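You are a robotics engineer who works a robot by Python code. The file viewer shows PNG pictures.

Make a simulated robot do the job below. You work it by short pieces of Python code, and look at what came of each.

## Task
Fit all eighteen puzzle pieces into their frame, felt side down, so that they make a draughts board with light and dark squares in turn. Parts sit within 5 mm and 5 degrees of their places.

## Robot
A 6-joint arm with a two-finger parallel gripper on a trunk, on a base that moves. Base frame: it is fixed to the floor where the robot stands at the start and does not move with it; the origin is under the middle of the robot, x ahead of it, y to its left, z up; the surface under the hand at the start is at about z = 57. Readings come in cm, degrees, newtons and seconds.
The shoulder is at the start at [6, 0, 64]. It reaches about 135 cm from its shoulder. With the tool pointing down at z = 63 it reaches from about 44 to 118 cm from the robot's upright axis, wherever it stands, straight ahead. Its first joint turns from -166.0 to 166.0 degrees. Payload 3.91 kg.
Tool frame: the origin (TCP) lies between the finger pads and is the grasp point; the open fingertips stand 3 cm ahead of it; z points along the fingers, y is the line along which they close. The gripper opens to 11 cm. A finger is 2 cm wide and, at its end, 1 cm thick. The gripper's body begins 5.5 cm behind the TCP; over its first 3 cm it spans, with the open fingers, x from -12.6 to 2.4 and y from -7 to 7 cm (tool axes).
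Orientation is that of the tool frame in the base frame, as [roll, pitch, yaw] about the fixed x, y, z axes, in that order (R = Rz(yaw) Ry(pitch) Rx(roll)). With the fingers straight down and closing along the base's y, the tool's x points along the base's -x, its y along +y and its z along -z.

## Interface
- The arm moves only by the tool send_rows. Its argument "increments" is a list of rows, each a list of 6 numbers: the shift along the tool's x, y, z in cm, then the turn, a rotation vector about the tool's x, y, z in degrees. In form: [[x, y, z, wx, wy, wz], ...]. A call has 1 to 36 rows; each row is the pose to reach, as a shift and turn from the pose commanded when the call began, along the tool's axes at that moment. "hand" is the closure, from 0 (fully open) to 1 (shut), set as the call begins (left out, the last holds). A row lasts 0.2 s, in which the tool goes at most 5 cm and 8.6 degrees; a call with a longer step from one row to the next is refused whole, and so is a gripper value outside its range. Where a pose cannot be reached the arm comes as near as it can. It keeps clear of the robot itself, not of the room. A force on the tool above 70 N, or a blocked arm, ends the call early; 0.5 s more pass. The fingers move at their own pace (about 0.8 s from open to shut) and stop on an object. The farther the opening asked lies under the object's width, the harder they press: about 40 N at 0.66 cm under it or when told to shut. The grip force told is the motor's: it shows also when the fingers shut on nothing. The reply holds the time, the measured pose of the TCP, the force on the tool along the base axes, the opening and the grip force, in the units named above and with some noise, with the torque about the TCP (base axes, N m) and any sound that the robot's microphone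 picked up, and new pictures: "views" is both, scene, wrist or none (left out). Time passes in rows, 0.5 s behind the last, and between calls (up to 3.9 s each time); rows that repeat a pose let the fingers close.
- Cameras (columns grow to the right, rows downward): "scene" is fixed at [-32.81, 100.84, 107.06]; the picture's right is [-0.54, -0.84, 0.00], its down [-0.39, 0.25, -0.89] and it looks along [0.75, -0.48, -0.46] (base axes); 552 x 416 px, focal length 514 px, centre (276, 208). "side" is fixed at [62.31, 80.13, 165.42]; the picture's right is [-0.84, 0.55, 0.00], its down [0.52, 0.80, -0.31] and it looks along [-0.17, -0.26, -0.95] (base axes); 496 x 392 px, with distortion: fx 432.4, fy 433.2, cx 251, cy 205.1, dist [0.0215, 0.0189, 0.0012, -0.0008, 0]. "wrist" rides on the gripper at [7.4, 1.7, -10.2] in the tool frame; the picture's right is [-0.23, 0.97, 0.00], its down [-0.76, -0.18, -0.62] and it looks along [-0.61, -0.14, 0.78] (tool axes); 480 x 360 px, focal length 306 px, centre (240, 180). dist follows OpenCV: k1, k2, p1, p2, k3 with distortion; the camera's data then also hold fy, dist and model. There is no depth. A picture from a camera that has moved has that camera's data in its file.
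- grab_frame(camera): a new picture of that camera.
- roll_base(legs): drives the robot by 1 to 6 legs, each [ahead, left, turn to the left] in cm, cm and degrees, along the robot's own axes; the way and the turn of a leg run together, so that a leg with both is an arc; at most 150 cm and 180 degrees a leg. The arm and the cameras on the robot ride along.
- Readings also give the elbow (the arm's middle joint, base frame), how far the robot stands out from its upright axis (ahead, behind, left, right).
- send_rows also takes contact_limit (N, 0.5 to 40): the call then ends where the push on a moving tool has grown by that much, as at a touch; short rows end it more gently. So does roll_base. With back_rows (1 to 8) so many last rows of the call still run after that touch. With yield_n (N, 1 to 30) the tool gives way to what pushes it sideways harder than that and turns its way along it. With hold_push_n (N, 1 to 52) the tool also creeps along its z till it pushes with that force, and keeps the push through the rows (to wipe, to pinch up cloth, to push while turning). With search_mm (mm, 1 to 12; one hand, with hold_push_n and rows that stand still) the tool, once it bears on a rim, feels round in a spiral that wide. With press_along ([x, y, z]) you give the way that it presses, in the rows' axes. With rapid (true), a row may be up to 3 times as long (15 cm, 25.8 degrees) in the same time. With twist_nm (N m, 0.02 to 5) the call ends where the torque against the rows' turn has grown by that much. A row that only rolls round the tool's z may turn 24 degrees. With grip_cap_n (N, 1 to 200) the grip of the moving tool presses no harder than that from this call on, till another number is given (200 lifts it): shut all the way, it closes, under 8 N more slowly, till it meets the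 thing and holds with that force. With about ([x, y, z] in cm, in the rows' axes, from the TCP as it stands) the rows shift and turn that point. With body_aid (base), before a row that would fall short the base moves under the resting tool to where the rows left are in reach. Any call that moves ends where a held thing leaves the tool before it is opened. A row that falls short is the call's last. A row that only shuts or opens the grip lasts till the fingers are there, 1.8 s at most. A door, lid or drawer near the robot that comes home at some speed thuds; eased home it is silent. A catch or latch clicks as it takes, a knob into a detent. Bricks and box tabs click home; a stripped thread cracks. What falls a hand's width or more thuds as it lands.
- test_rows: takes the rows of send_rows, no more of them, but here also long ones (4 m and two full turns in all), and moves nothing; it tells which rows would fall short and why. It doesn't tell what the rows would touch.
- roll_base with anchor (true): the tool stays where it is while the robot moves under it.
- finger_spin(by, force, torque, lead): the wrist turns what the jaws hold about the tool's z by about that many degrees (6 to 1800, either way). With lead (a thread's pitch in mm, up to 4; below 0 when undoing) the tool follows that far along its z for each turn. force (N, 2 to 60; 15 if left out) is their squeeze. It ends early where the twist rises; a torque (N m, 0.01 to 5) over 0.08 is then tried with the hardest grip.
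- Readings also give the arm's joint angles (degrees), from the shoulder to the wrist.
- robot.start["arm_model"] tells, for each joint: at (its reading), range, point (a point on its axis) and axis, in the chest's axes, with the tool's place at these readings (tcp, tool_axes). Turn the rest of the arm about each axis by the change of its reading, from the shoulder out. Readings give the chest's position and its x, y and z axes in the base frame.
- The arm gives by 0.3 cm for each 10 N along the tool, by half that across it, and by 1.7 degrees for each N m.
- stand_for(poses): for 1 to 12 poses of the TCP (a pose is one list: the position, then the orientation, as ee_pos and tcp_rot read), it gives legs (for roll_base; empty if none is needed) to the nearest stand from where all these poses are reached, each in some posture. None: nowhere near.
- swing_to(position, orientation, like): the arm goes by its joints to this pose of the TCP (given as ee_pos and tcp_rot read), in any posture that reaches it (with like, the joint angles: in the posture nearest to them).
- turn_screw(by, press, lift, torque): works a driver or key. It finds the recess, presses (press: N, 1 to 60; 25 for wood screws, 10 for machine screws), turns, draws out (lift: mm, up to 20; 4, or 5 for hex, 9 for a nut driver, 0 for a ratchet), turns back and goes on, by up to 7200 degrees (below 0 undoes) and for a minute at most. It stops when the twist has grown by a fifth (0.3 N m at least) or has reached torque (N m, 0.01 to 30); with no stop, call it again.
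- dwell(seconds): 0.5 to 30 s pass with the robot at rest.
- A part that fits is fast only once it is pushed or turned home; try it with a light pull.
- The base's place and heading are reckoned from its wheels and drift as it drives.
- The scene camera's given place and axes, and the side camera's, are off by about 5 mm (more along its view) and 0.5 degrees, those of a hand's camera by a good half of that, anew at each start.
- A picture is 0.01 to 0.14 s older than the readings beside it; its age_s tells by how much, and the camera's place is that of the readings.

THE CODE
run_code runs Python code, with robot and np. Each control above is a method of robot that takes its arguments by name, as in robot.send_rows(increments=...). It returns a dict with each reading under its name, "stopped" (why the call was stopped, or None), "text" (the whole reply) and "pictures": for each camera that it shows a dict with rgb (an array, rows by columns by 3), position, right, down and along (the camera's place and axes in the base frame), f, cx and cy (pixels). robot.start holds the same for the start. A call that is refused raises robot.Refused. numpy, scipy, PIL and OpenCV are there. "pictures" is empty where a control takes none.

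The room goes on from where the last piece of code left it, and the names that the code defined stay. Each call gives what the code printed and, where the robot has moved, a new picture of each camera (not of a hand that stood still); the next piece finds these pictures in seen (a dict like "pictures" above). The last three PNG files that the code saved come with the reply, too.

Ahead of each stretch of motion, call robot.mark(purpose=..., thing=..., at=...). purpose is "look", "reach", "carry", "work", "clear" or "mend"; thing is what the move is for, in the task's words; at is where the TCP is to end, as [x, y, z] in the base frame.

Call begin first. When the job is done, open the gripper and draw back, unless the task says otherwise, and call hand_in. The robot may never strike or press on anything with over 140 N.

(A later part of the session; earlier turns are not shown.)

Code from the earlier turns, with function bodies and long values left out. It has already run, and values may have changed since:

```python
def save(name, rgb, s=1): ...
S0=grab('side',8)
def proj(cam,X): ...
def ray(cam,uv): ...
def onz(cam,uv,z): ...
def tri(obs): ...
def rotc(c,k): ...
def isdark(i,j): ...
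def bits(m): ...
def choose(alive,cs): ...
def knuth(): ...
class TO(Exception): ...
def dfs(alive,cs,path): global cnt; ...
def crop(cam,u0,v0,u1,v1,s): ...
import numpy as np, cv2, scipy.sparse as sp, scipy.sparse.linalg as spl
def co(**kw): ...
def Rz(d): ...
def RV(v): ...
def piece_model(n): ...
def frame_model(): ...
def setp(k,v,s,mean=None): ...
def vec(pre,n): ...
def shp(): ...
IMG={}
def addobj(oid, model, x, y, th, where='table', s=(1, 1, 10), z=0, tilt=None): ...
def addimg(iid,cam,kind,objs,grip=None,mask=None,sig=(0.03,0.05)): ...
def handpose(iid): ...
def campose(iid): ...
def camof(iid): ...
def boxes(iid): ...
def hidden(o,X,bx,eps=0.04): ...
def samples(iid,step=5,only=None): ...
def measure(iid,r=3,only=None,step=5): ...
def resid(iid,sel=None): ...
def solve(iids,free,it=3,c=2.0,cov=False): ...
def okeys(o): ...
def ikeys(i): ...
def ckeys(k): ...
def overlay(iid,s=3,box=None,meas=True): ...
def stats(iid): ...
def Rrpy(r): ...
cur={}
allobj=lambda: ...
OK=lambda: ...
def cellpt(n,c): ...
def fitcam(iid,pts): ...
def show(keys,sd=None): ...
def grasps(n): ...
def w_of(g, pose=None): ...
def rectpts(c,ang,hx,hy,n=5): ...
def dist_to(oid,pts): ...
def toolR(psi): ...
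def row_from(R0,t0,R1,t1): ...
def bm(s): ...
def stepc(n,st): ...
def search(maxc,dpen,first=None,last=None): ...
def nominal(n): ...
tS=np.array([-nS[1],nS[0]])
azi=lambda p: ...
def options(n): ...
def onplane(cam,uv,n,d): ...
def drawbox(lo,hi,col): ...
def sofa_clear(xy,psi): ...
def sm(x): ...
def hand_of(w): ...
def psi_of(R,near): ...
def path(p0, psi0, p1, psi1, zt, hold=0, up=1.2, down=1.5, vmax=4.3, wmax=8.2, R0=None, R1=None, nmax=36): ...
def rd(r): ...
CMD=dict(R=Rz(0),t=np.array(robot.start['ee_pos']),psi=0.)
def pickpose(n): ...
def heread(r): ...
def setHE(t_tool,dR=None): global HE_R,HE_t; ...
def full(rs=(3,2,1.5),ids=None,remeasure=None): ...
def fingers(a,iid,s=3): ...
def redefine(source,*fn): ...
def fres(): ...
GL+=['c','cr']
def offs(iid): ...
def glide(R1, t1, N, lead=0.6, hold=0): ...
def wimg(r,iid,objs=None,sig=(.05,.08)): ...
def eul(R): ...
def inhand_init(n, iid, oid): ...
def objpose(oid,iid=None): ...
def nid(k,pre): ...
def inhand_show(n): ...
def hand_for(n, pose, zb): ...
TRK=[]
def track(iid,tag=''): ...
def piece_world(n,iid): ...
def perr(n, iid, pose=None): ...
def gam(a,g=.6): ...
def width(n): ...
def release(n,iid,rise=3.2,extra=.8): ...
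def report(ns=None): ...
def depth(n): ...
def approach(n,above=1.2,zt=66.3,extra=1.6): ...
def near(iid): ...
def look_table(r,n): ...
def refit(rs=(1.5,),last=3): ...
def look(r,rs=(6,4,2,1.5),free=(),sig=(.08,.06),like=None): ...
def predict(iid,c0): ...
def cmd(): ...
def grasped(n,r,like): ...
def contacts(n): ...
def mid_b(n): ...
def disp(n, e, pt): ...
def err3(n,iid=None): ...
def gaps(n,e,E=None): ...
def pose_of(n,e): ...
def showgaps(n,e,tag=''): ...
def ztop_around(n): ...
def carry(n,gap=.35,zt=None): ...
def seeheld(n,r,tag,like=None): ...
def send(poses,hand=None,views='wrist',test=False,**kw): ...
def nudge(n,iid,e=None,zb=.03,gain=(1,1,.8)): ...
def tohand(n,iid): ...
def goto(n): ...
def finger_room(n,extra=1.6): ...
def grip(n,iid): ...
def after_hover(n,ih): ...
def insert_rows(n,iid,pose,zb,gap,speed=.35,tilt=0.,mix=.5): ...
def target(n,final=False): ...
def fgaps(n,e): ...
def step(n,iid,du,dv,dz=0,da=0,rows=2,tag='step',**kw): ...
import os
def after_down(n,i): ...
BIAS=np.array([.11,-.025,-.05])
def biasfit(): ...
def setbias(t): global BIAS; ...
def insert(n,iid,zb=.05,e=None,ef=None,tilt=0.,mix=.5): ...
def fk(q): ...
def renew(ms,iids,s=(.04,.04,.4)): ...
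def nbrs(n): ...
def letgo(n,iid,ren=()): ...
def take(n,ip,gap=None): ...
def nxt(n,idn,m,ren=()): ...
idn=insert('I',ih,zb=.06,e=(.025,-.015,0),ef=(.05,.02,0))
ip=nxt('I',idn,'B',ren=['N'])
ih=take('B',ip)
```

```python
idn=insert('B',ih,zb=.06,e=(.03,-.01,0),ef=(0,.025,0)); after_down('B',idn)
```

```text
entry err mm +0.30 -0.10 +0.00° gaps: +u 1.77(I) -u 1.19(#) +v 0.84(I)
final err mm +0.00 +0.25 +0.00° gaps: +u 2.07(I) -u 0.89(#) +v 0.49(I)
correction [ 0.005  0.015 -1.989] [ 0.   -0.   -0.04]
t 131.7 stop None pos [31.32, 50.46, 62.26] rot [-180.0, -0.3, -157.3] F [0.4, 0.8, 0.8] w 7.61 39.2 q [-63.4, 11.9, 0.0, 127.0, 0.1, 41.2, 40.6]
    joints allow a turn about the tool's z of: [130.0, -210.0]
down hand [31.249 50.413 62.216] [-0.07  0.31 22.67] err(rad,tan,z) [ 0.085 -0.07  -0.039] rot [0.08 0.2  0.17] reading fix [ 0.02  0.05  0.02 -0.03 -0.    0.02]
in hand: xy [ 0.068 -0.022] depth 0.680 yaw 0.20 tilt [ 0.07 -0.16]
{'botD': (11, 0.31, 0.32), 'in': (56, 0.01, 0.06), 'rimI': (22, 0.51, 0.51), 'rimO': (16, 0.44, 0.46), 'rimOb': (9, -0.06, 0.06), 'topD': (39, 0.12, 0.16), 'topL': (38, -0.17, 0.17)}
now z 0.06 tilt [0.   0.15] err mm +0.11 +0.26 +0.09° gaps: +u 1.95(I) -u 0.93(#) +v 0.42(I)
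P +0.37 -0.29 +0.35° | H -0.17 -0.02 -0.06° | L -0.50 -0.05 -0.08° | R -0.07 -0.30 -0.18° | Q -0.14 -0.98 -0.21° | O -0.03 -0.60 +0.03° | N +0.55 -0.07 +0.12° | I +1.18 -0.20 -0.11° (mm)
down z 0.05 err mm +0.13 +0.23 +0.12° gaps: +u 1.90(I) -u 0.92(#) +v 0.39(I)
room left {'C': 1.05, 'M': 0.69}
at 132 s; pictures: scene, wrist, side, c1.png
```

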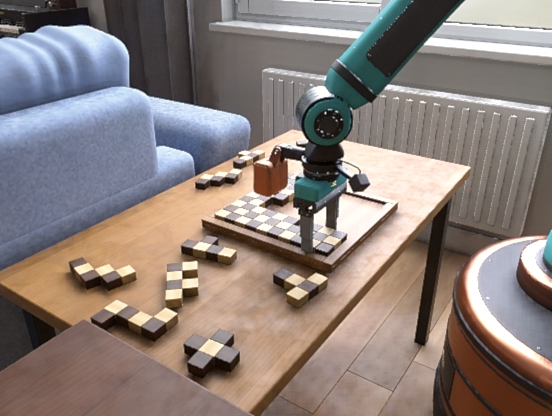

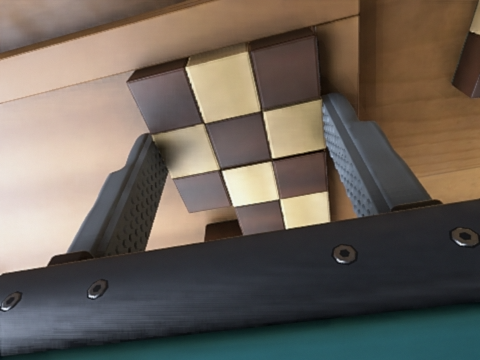

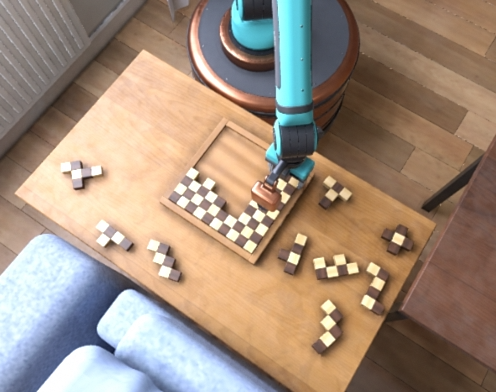

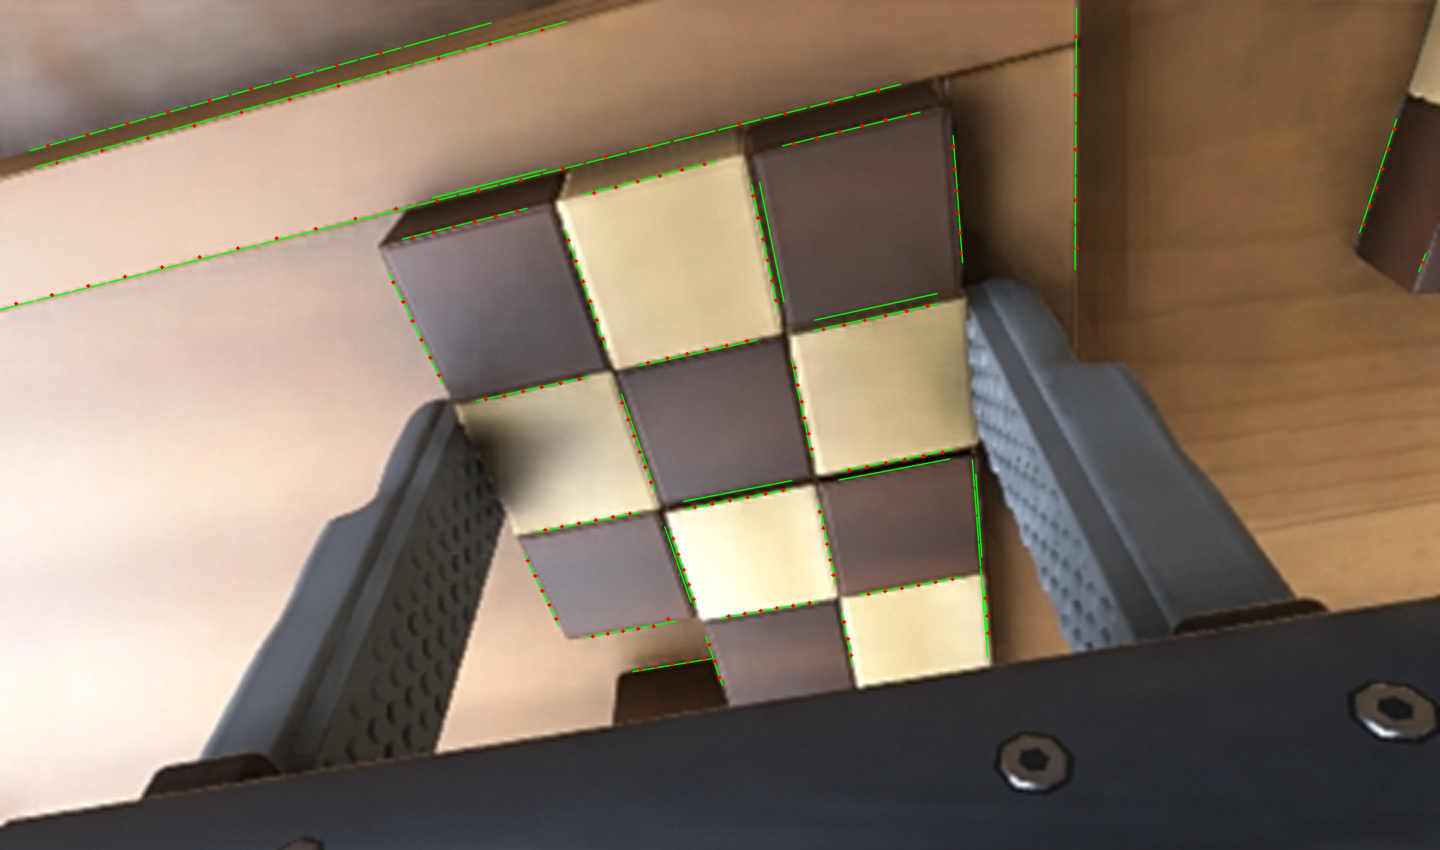

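```python
iu=letgo('B',idn); os.remove('c2.png')
cS,cC=camof('s0'),camof('c0')
X,e=tri([(cS,np.array((1197,932))/3-.5),(cC,np.array((257,961))/3-.5)]); print(X,e,X[:2]@tS)
for uv in[(257,961),(500,1100),(755,1245)]: P_=onz(cC,np.array(uv)/3-.5,X[2]); print('scene',P_.round(1),P_[:2]@tS)
for uv in[(1197,925),(1340,660),(1485,400)]: P_=onz(cS,np.array(uv)/3-.5,X[2]); print('side',P_.round(1),P_[:2]@tS)
c,ps=pickpose('A'); print(c,ps,c[:2]@tS)
c,ps=pickpose('D'); print(c,ps,c[:2]@tS)
save('c1.png',crop(S0,360,180,496,330,8))
```

```text
t 133.9 stop None pos [31.2, 50.43, 65.46] rot [-180.0, -0.3, -157.3] F [-0.2, -0.7, -0.1] w 8.52 0.1 q [-63.4, 9.5, 0.0, 125.7, 0.2, 44.9, 40.6]
    joints allow a turn about the tool's z of: [130.0, -210.0]
up hand [31.229 50.393 65.432] [-0.09  0.42 22.7 ] err(rad,tan,z) [ 0.058 -0.061 -0.023] rot [0.14 0.3  0.19] reading fix [-0.05  0.12  0.07 -0.02 -0.    0.04]
{'botD': (10, 0.32, 0.32), 'in': (70, -0.0, 0.09), 'rimI': (26, 0.41, 0.41), 'rimIb': (3, -0.4, 0.4), 'rimO': (23, 0.41, 0.41), 'rimOb': (10, -0.13, 0.13), 'topD': (62, 0.1, 0.14), 'topL': (67, -0.13, 0.15)}
P +0.36 -0.29 +0.35° | H -0.18 -0.03 -0.05° | L -0.52 -0.05 -0.07° | R -0.10 -0.31 -0.17° | Q -0.17 -0.99 -0.20° | O -0.06 -0.62 +0.03° | N +0.50 -0.10 +0.14° | I +1.12 -0.24 -0.10° | B -0.08 +0.27 +0.11° (mm)
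[28.85628397 93.03861013 61.13086373] [array([-0.1, -0.1]), array([-0.3,  0.1])] 74.36744378194139
scene [28.8 93.  61.1] 74.3397471183144
scene [14.3 86.9 61.1] 74.39601736041355
scene [ 2.2 81.8 61.1] 74.41139008370618
side [28.5 92.7 61.1] 74.1512933554338
side [ 4.8 82.5 61.1] 74.03978873295013
side [-21.8  71.2  61.1] 74.1107854998951
[16.96260666 79.60119739 56.97523559] 28.948496213882663 66.64547008983864
[31.88438699 90.14777832 56.97523559] -65.570276592167 70.52324495918342
at 134 s; pictures: scene, wrist, side, c1.png
```

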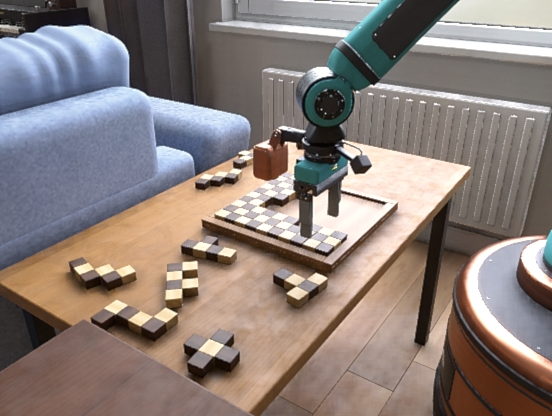

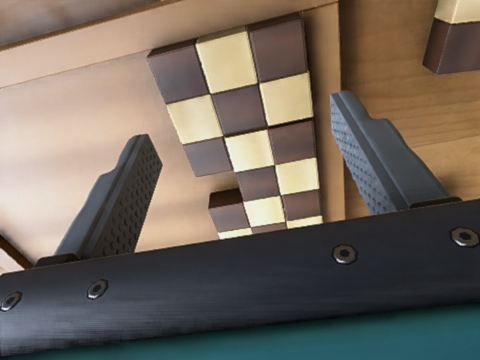

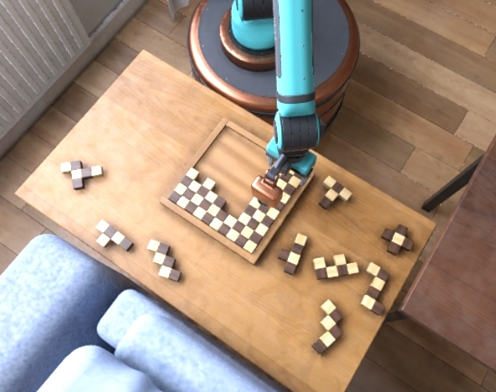

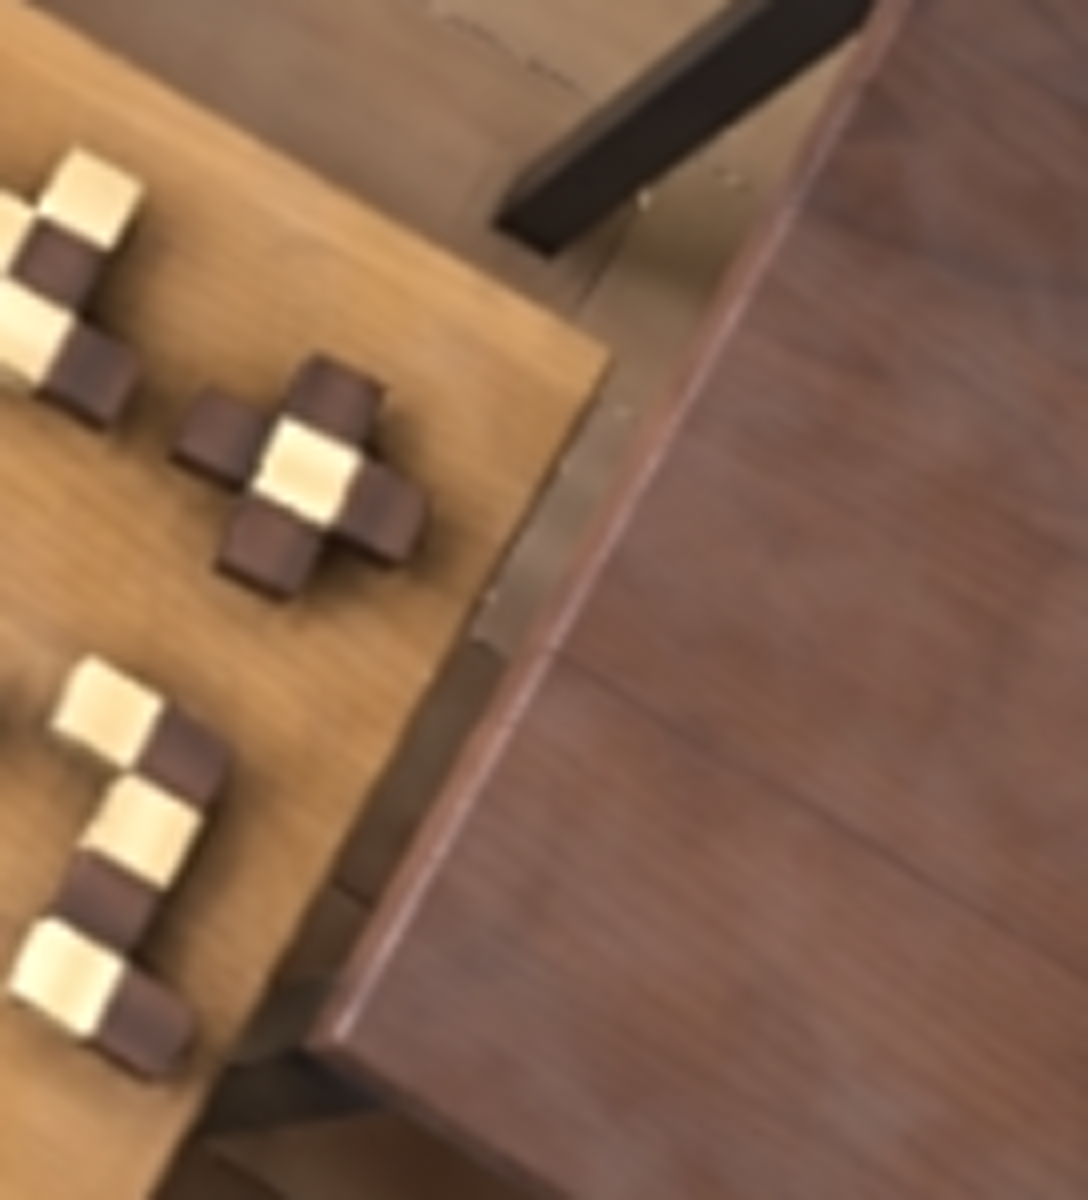

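```python
r=approach('A',extra=1.3); ip,before=look_table(r,'A'); print(stats(ip)); sd=refit(); track(ip,'pre'); print('moved',(vec(cur['A']+':',3)-before).round(2)); save('c1.png',overlay(ip,2)[:560])
```

```text
12 every row is in reach sofa 32.5
t 136.7 stop None pos [17.11, 79.69, 62.83] rot [-180.0, 0.0, -151.3] F [0.5, 0.0, -0.1] w 8.99 0.1 q [-82.2, 30.0, 0.0, 97.1, -0.1, 52.6, 53.5]
    joints allow a turn about the tool's z of: [120.0, -220.0]
{'botD': (18, 0.1, 0.12), 'in': (24, -0.05, 0.1), 'topD': (56, 0.2, 0.27)}
pre hand [17.003 79.714 62.797] [ 0.    0.07 28.71] err(rad,tan,z) [ 0.117 -0.025 -0.037] rot [ 0.06  0.04 -0.24] reading fix [ 0.01  0.08  0.15 -0.01 -0.01  0.  ]
moved [-0.   -0.02 -0.17]
at 137 s; pictures: scene, wrist, side, c1.png
```

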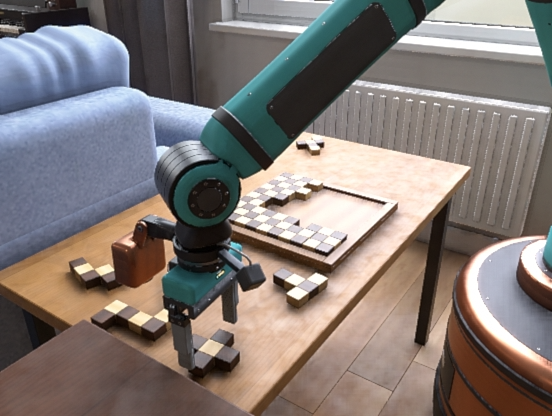

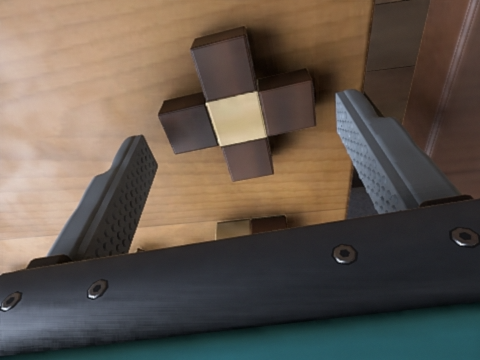

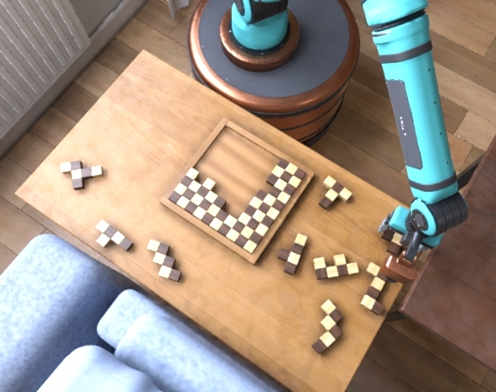

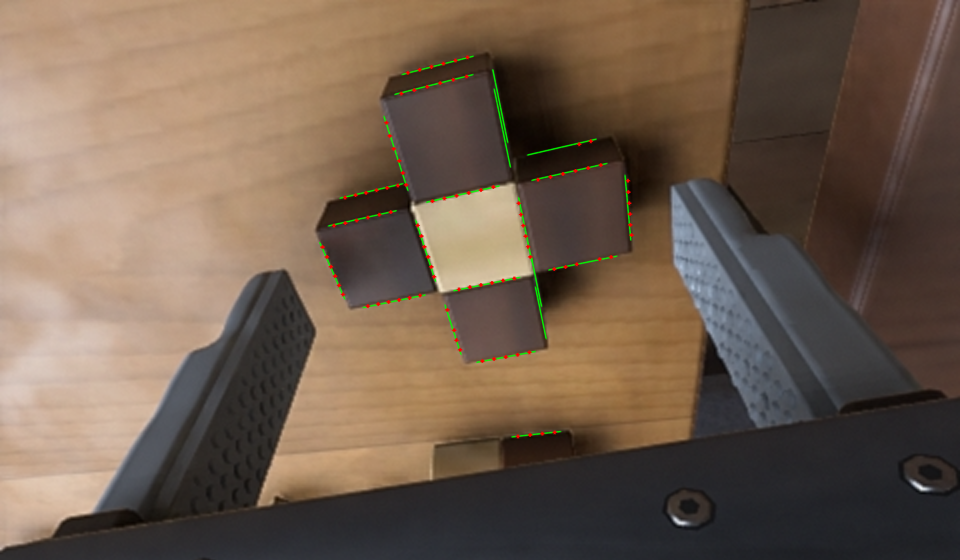

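```python
ih=take('A',ip)
```

```text
finger room (np.float64(7.696510878580318), 'D0')
t 137.9 stop None pos [16.94, 79.48, 60.9] rot [179.9, 0.0, -151.4] F [0.1, -0.2, -0.7] w 8.99 0.0 q [-82.2, 30.9, 0.0, 98.0, 0.0, 50.8, 53.5]
    joints allow a turn about the tool's z of: [120.0, -220.0]
t 139.1 stop None pos [17.13, 79.53, 60.96] rot [179.9, -0.1, -151.2] F [-0.5, -1.3, 1.1] w 7.57 39.2 q [-82.1, 30.9, 0.0, 97.9, 0.1, 51.0, 53.3]
    mean force: [-0.11, -0.11, 0.08]
    joints allow a turn about the tool's z of: [120.0, -220.0]
in hand: xy [ 0.035 -0.038] depth 0.673 yaw 0.08 tilt [-0.07 -0.13]
grip hand [17.057 79.625 60.957] [ 0.07  0.13 28.67] err(rad,tan,z) [ 0.169 -0.125  0.018] rot [ 0.15  0.02 -0.22] reading fix [-0.02 -0.    0.01 -0.   -0.   -0.  ]
{'botD': (13, 0.1, 0.16), 'in': (24, -0.05, 0.1), 'topD': (46, 0.18, 0.18)}
bias [ 0.063 -0.055 -0.049]
target err mm -0.16 -0.05 +0.01° gaps: +u 0.87(H) +v 0.94(H) -v 1.00(W)
20 every row is in reach sofa 23.6
t 143.3 stop None pos [47.93, 37.67, 64.34] rot [179.9, -0.1, -157.3] F [0.0, -1.2, -0.8] w 7.57 39.8 q [-41.9, 10.3, 0.0, 126.2, 0.1, 43.4, 19.1]
    joints allow a turn about the tool's z of: [150.0, -190.0]
hover hand [47.959 37.688 64.235] [-0.01  0.11 22.72] err(rad,tan,z) [ 0.14  -0.052  0.013] rot [-0.09  0.01  0.  ] reading fix [-0.05 -0.06 -0.03  0.01  0.   -0.03]
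in hand: xy [ 0.04  -0.033] depth 0.668 yaw 0.05 tilt [-0.09 -0.08]
{'botD': (17, 0.33, 0.33), 'in': (51, -0.02, 0.06), 'rimI': (9, 0.12, 0.12), 'rimO': (14, -0.09, 0.11), 'topD': (48, 0.3, 0.3), 'topL': (20, -0.13, 0.18)}
now z 2.07 tilt [-0.1   0.03] err mm +0.61 +0.22 -0.02° gaps: +u 0.09(H) +v 0.68(H) -v 1.28(W)
P +0.37 -0.26 +0.34° | H -0.18 -0.01 -0.06° | L -0.52 -0.03 -0.07° | R -0.10 -0.30 -0.17° | Q -0.16 -0.98 -0.21° | O -0.05 -0.61 +0.03° | N +0.49 -0.09 +0.13° | I +1.11 -0.23 -0.10° | B -0.09 +0.28 +0.11° (mm)
in hand: xy [ 0.039 -0.033] depth 0.668 yaw 0.05 tilt [-0.09 -0.08]
hover err mm +0.62 +0.24 -0.02° gaps: +u 0.09(H) +v 0.70(H) -v 1.30(W)
at 143 s; pictures: scene, wrist, side, c1.png
```

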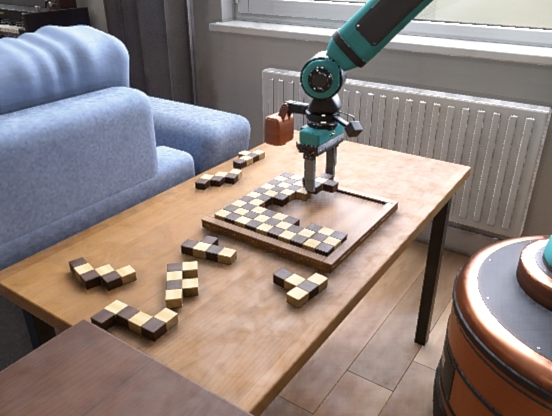

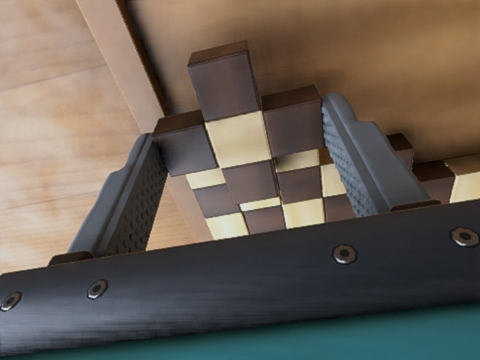

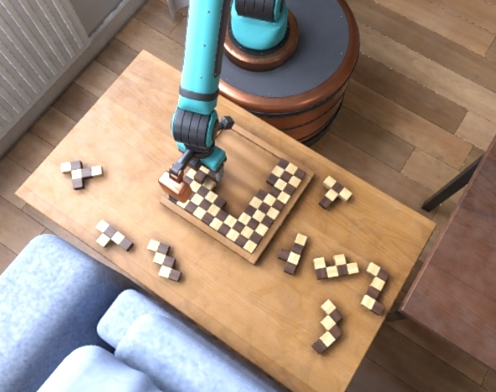

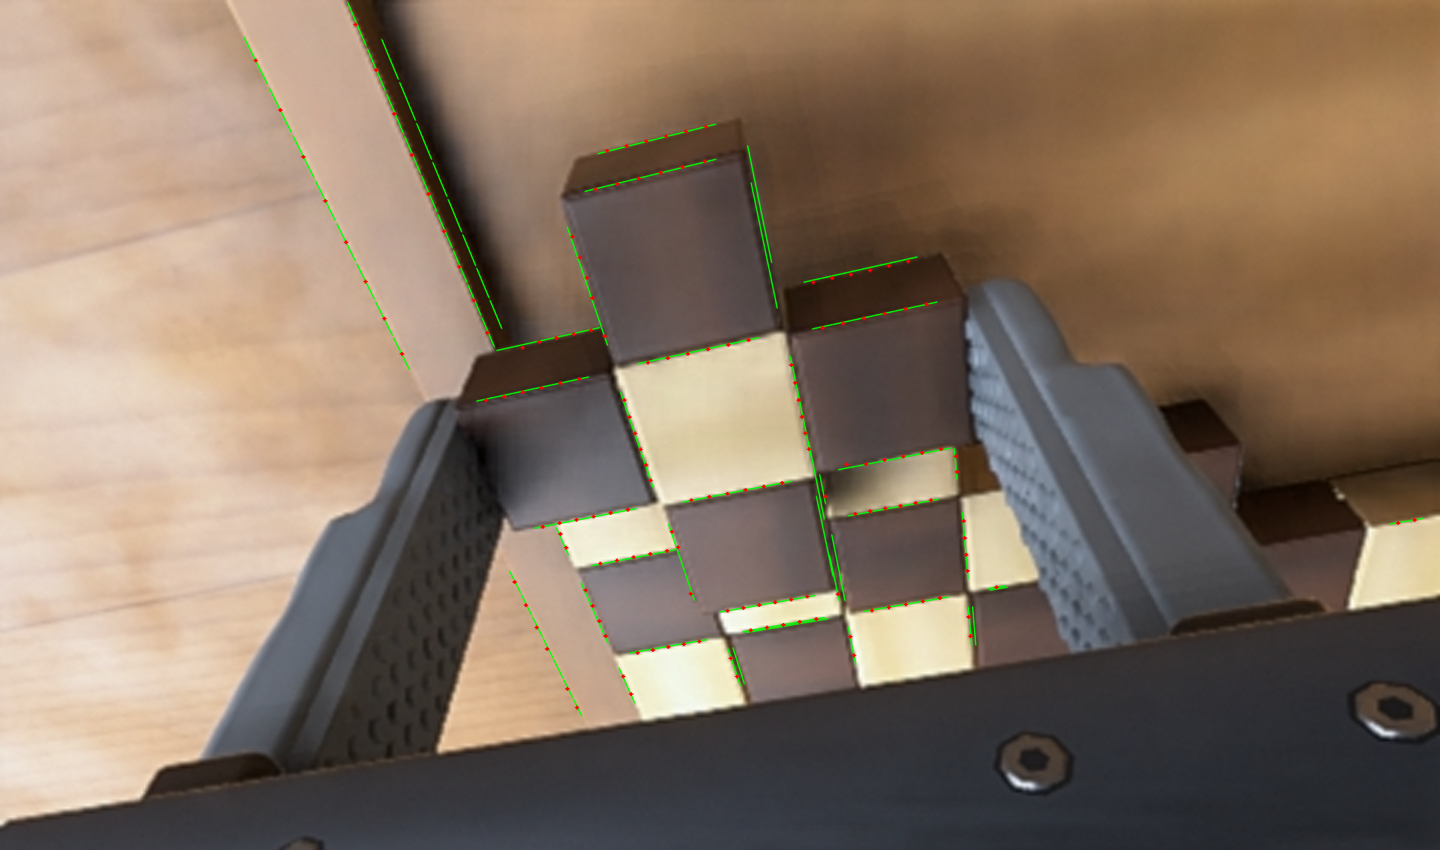

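```python
def biasfit(tags=('hover','down','up')):
    A=[];Y=[]
    for iid,tag,Rc,tc,_ in TRK:
        if iid not in IMG or tag not in tags: continue
        R,t=handpose(iid); a=Rz(-azi(t)); A.append([1,(np.hypot(t[0]-6.1,t[1])-60)/20,(azi(t)-45)/20]); Y.append(a@(t-tc))
    A=np.array(A);Y=np.array(Y); C=np.linalg.solve(A.T@A+np.diag([0,2,2]),A.T@Y); return C,(Y-A@C).std(0)
def setbias(t):
    global BIAS
    inb=np.hypot(t[0]-43.3,t[1]-45.5)<19
    C=biasfit(('hover','down') if inb else('pre','grip'))[0]; BIAS=np.array([1,(np.hypot(t[0]-6.1,t[1])-60)/20,(azi(t)-45)/20])@C
print(biasfit(('hover','down')),biasfit(('hover',)),biasfit(('down',))); setbias(CMD['t']); print(BIAS)
idn=insert('A',ih,zb=.06,e=(-.04,-.008,0),ef=(.015,-.02,0)); after_down('A',idn)
```

```text
(array([[ 0.0845284 , -0.04636814, -0.06524376],
       [-0.00680455,  0.01132103, -0.00169589],
       [ 0.01835577, -0.03473391,  0.00879886]]), array([0.03473737, 0.02579738, 0.04998197])) (array([[ 0.09244559, -0.04857295, -0.05078166],
       [-0.00485738,  0.00419293, -0.01271375],
       [ 0.01561236, -0.0214382 , -0.00232455]]), array([0.02955267, 0.01666378, 0.04495338])) (array([[ 0.07743683, -0.04858597, -0.08196547],
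       [-0.00236203,  0.00993314,  0.01368908],
       [ 0.01217027, -0.02918811,  0.01776035]]), array([0.03870639, 0.03564706, 0.05049505]))
[ 0.0831204  -0.04340718 -0.06621742]
entry err mm -0.40 -0.08 +0.00° gaps: +u 1.11(H) +v 1.00(H) -v 0.99(W)
final err mm +0.15 -0.20 +0.00° gaps: +u 0.56(H) +v 1.12(H) -v 0.87(W)
correction [-0.072 -0.025 -1.965] [ 0.  0. -0.]
t 145.3 stop None pos [48.0, 37.69, 62.15] rot [179.9, -0.1, -157.3] F [1.0, 0.4, -0.7] w 7.57 39.5 q [-41.9, 11.8, 0.0, 127.0, 0.1, 41.1, 19.1]
    joints allow a turn about the tool's z of: [150.0, -190.0]
down hand [48.001 37.693 62.174] [ 0.06  0.14 22.83] err(rad,tan,z) [ 0.183 -0.044 -0.083] rot [-0.01  0.01  0.11] reading fix [-0.05 -0.1   0.12  0.04 -0.04 -0.07]
in hand: xy [ 0.04  -0.035] depth 0.674 yaw 0.08 tilt [-0.08 -0.15]
{'botD': (15, 0.11, 0.28), 'in': (44, 0.03, 0.08), 'rimI': (8, 0.51, 0.51), 'rimO': (12, -0.08, 0.09), 'topD': (27, 0.05, 0.18), 'topL': (42, 0.1, 0.18)}
now z 0.01 tilt [-0.02 -0.01] err mm +1.01 +0.14 +0.11° gaps: +u -0.27(H) +v 0.71(H) -v 1.19(W)
P +0.40 -0.21 +0.31° | H -0.17 +0.04 -0.09° | L -0.50 +0.00 -0.08° | R -0.08 -0.28 -0.18° | Q -0.14 -0.96 -0.21° | O -0.03 -0.59 +0.02° | N +0.50 -0.07 +0.12° | I +1.11 -0.21 -0.11° | B -0.11 +0.31 +0.11° (mm)
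down z 0.01 err mm +0.97 +0.20 +0.09° gaps: +u -0.23(H) +v 0.72(H) -v 1.27(W)
room left {'F': 1.04, 'G': 0.69}
at 145 s; pictures: scene, wrist, side, c1.png
```

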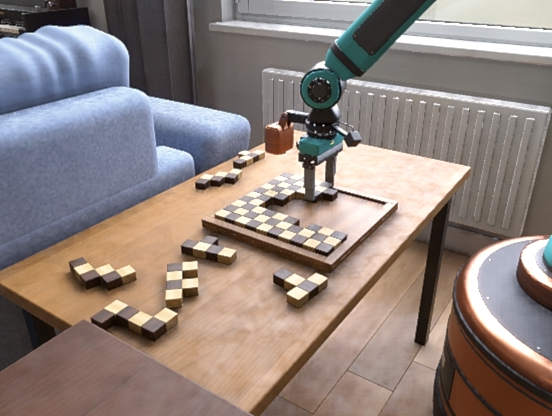

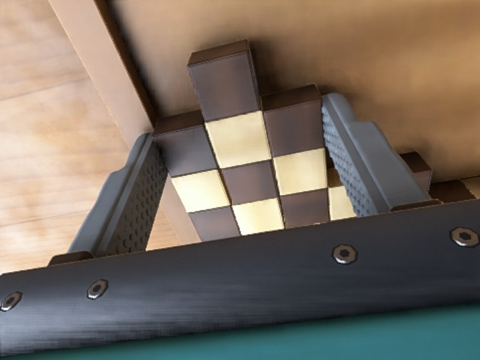

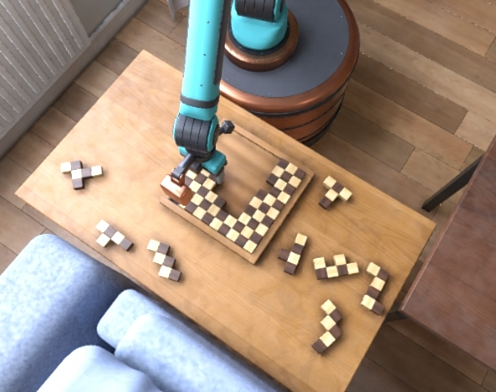

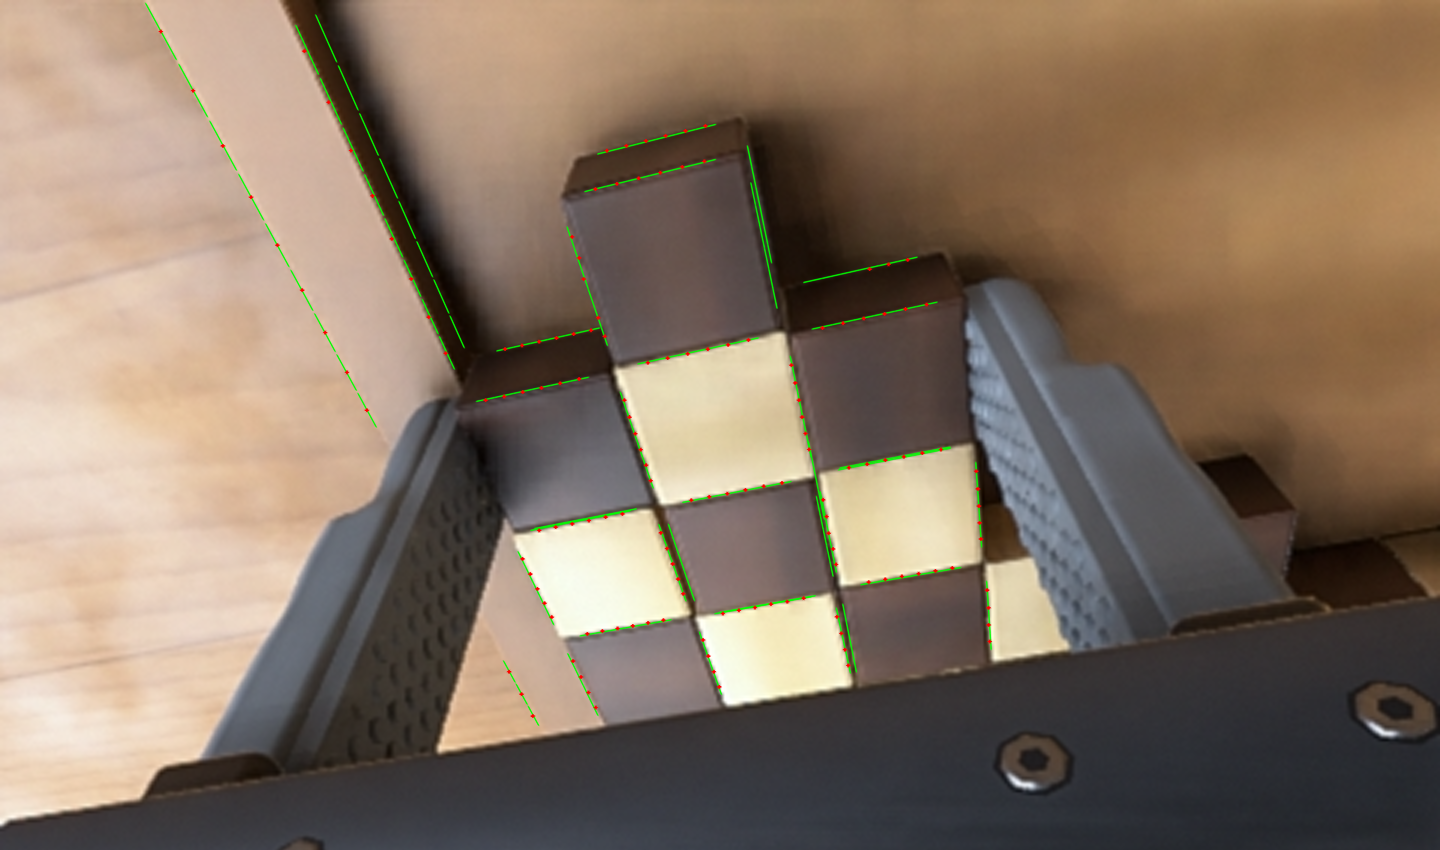

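```python
renew(['H'],[idn]); ip=nxt('A',idn,'G')
```

```text
t 147.3 stop None pos [48.07, 37.62, 65.42] rot [179.9, -0.1, -157.3] F [0.5, -0.9, 1.5] w 8.48 0.1 q [-41.9, 9.5, 0.0, 125.8, 0.1, 44.7, 19.1]
    joints allow a turn about the tool's z of: [150.0, -190.0]
up hand [47.914 37.648 65.375] [ 0.03  0.17 22.72] err(rad,tan,z) [ 0.088 -0.019 -0.082] rot [-0.02  0.05 -0.  ] reading fix [-0.01  0.03 -0.01  0.01  0.    0.01]
{'botD': (16, 0.28, 0.28), 'in': (68, -0.04, 0.09), 'rimI': (7, -0.03, 0.05), 'rimO': (18, -0.11, 0.11), 'topD': (37, 0.19, 0.25), 'topL': (67, -0.13, 0.13)}
P +0.41 -0.21 +0.30° | H -0.18 +0.02 -0.27° | L -0.51 -0.00 -0.09° | R -0.08 -0.28 -0.18° | Q -0.14 -0.96 -0.21° | O -0.03 -0.58 +0.02° | N +0.50 -0.06 +0.12° | I +1.11 -0.20 -0.11° | B -0.11 +0.31 +0.11° | A +0.01 +0.49 -0.04° (mm)
25 every row is in reach sofa 13.1
t 152.4 stop None pos [41.65, 84.63, 62.72] rot [179.7, 0.2, 6.9] F [-0.4, 0.6, -0.5] w 6.7 0.1 q [-67.2, 39.9, 0.0, 79.4, -0.2, 60.8, -119.5]
    joints allow a turn about the tool's z of: [290.0, -50.0]
{'botD': (9, 0.33, 0.33), 'in': (28, 0.1, 0.17), 'topD': (31, 0.13, 0.28), 'topL': (59, 0.01, 0.19)}
pre hand [41.685 84.705 62.81 ] [   0.43   -0.13 -173.15] err(rad,tan,z) [ 0.051 -0.108 -0.021] rot [-0.1   0.44  0.02] reading fix [ 0.04  0.04 -0.12  0.02  0.   -0.  ]
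moved [-0.01 -0.    0.01]
(np.float64(3.716442110929162), 'E0')
at 152 s; pictures: scene, wrist, side, c1.png
```

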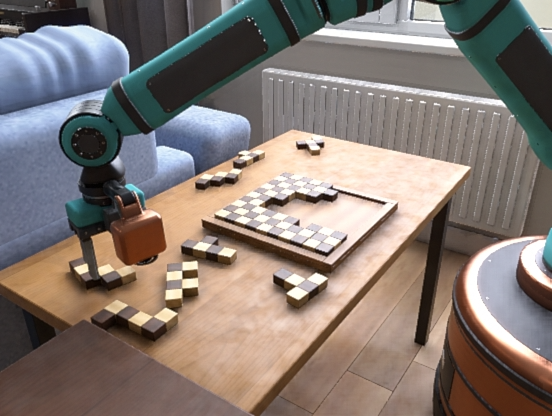

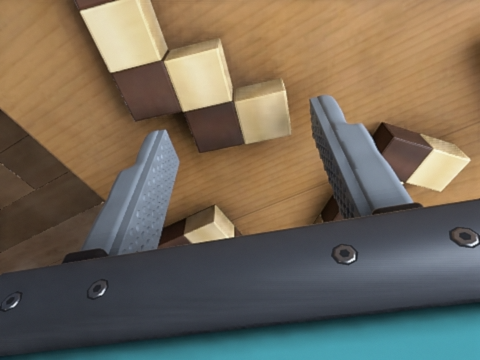

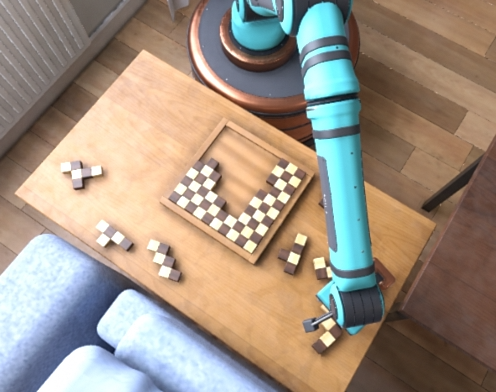

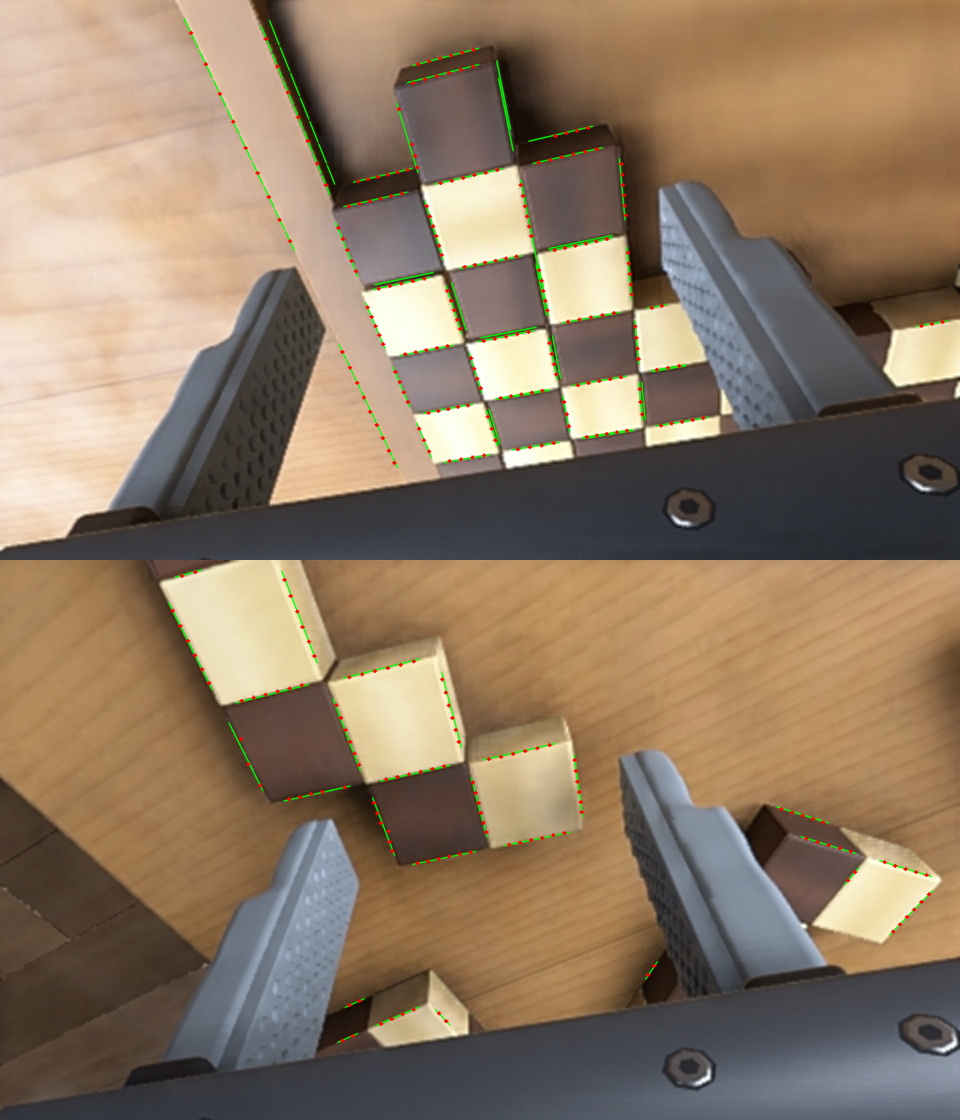

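```python
ih=take('G',ip)
```

```text
finger room (np.float64(3.716442110929162), 'E0')
t 153.6 stop None pos [41.69, 84.73, 60.61] rot [179.6, 0.1, 6.6] F [-0.8, -0.1, -0.3] w 6.7 0.0 q [-67.3, 40.7, 0.0, 80.3, -0.2, 59.0, -119.4]
    joints allow a turn about the tool's z of: [290.0, -50.0]
t 154.6 stop None pos [41.67, 84.77, 60.63] rot [179.9, -0.1, 6.8] F [-0.3, 0.3, 0.3] w 5.03 39.2 q [-67.3, 40.7, 0.0, 80.4, -0.2, 58.7, -119.4]
    mean force: [-0.11, -0.06, 0.16]
    joints allow a turn about the tool's z of: [290.0, -50.0]
in hand: xy [0.009 0.008] depth 1.027 yaw 0.19 tilt [-0.21 -0.13]
grip hand [41.535 84.661 60.607] [   0.21    0.13 -173.25] err(rad,tan,z) [ 0.033 -0.069 -0.061] rot [-0.21  0.12 -0.08] reading fix [-0.06 -0.04 -0.12 -0.01  0.02 -0.01]
{'botD': (9, 0.33, 0.38), 'in': (35, 0.11, 0.11), 'topD': (22, 0.1, 0.14), 'topL': (35, 0.32, 0.4)}
bias [ 0.104 -0.049 -0.064]
target err mm -0.13 +0.24 +0.01° gaps: +u 0.94(H) -v 0.63(A)
19 every row is in reach sofa 13.2
t 158.8 stop None pos [42.71, 36.87, 64.04] rot [179.8, 0.3, 22.4] F [-0.3, -0.1, 0.0] w 5.03 39.2 q [-45.2, 7.0, 0.0, 131.0, -0.2, 42.2, -157.1]
    joints allow a turn about the tool's z of: [330.0, -10.0]
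hover hand [42.649 36.859 64.008] [   0.32   -0.24 -157.56] err(rad,tan,z) [ 0.124 -0.044 -0.024] rot [ 0.04  0.38 -0.19] reading fix [-0.08 -0.03 -0.08  0.    0.03  0.01]
in hand: xy [0.003 0.012] depth 1.024 yaw 0.17 tilt [-0.14  0.14]
{'botD': (11, 0.89, 0.89), 'in': (60, 0.03, 0.17), 'rimI': (6, 0.06, 0.32), 'rimIb': (14, -0.81, 0.81), 'rimO': (9, -0.22, 0.22), 'topD': (61, 0.07, 0.24), 'topL': (45, 0.17, 0.36)}
now z 2.18 tilt [-0.18  0.11] err mm +0.01 +0.13 -0.20° gaps: +u 0.79(H) -v 0.44(A)
P +0.39 -0.19 +0.30° | H -0.20 +0.04 -0.27° | L -0.53 +0.00 -0.09° | R -0.10 -0.28 -0.19° | Q -0.16 -0.97 -0.23° | O -0.04 -0.60 +0.01° | N +0.49 -0.06 +0.11° | I +1.10 -0.20 -0.10° | B -0.09 +0.37 +0.12° | A -0.01 +0.52 +0.03° (mm)
in hand: xy [0.005 0.012] depth 1.024 yaw 0.18 tilt [-0.15  0.12]
hover err mm -0.00 +0.14 -0.20° gaps: +u 0.79(H) -v 0.41(A)
at 159 s; pictures: scene, wrist, side, c1.png
```

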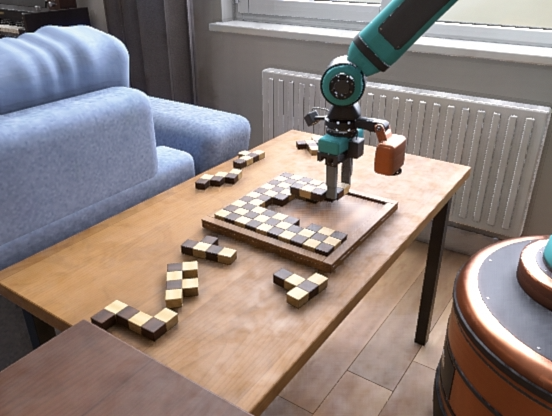

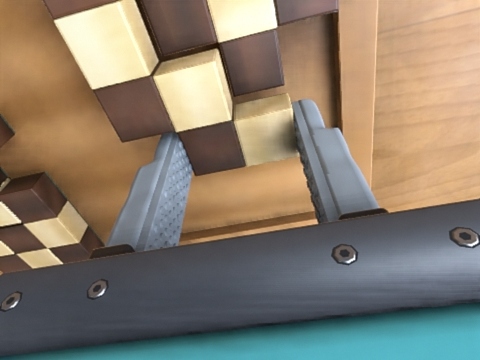

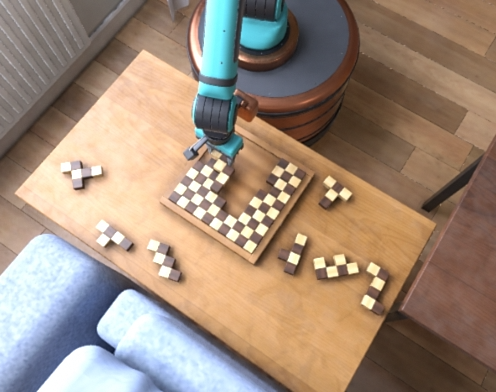

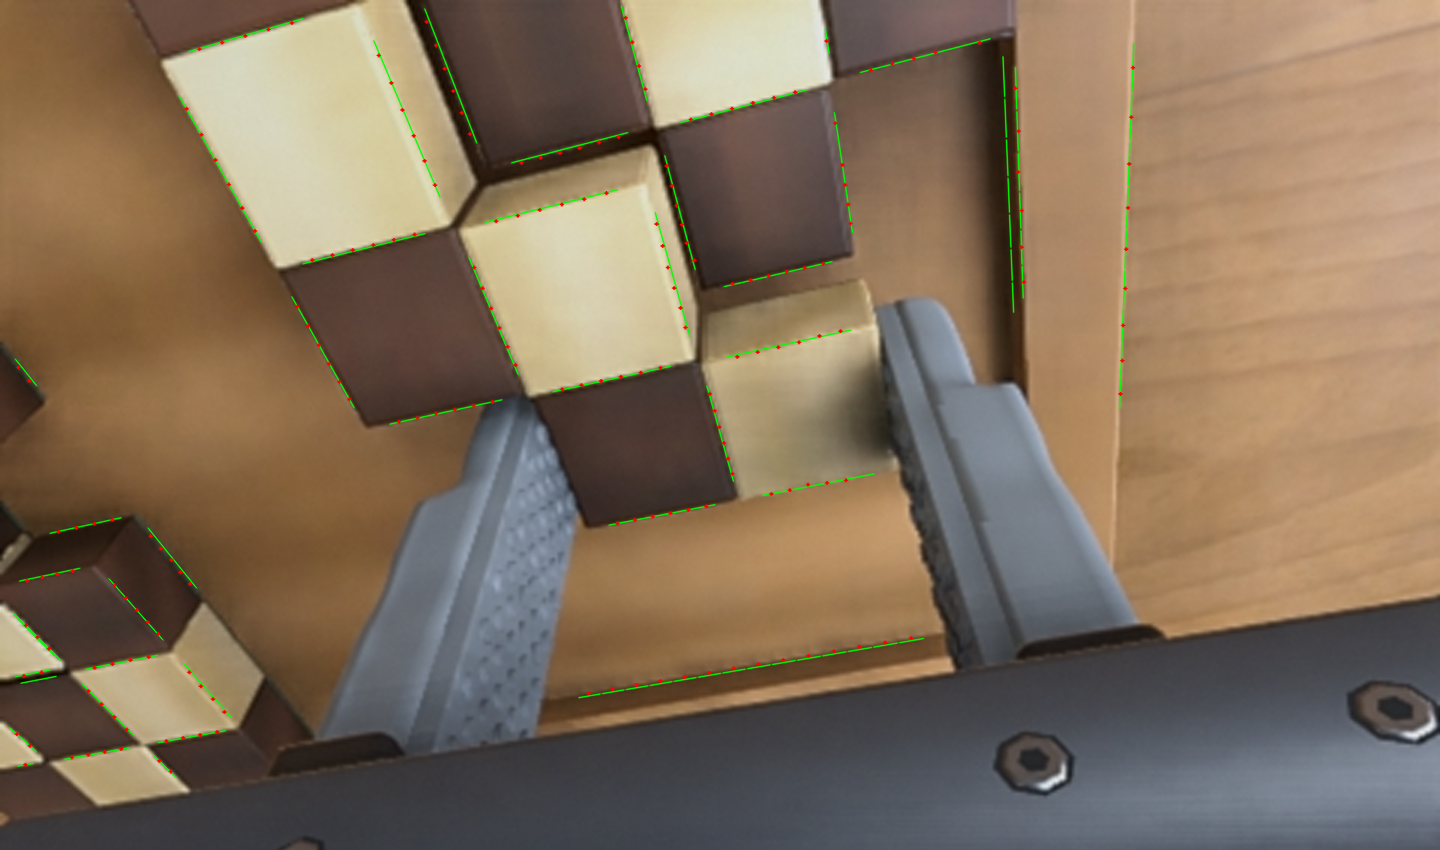

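```python
idn=insert('G',ih,zb=.07,e=(-.015,.055,0),ef=(0,0,0)); after_down('G',idn)
```

```text
entry err mm -0.15 +0.55 +0.00° gaps: +u 0.95(H) -v 0.94(A)
final err mm +0.00 +0.00 +0.00° gaps: +u 0.80(H) -v 0.39(A)
correction [ 0.003  0.036 -2.089] [ 0.   -0.    0.05]
t 160.9 stop None pos [42.79, 36.79, 61.91] rot [179.8, 0.3, 22.5] F [-0.9, 0.0, -0.7] w 5.03 39.0 q [-45.1, 8.6, 0.0, 131.9, -0.2, 39.7, -157.2]
    joints allow a turn about the tool's z of: [330.0, -10.0]
down hand [42.658 36.813 61.963] [   0.29   -0.31 -157.53] err(rad,tan,z) [ 0.08 -0.06  0.02] rot [ 0.1   0.44 -0.21] reading fix [ 0.22  0.22 -0.03 -0.05 -0.05  0.07]
in hand: xy [0.008 0.019] depth 1.026 yaw 0.06 tilt [-0.27  0.15]
{'botD': (8, 0.62, 0.62), 'in': (49, 0.04, 0.1), 'rimI': (5, -0.23, 0.39), 'rimO': (10, 0.28, 0.28), 'topD': (38, -0.03, 0.19), 'topL': (39, -0.19, 0.32)}
now z 0.14 tilt [-0.02  0.16] err mm -0.18 -0.39 -0.28° gaps: +u 0.95(H) -v -0.16(A)
P +0.39 -0.21 +0.30° | H -0.21 +0.00 -0.26° | L -0.52 -0.01 -0.09° | R -0.09 -0.29 -0.19° | Q -0.15 -0.97 -0.22° | O -0.04 -0.60 +0.01° | N +0.49 -0.05 +0.11° | I +1.10 -0.18 -0.11° | B -0.09 +0.40 +0.13° | A -0.06 +0.41 -0.01° (mm)
down z 0.14 err mm -0.19 -0.42 -0.26° gaps: +u 0.94(H) -v -0.07(A)
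room left {'D': 0.74, 'F': 0.51, 'J': 0.62}
at 161 s; pictures: scene, wrist, side, c1.png
```

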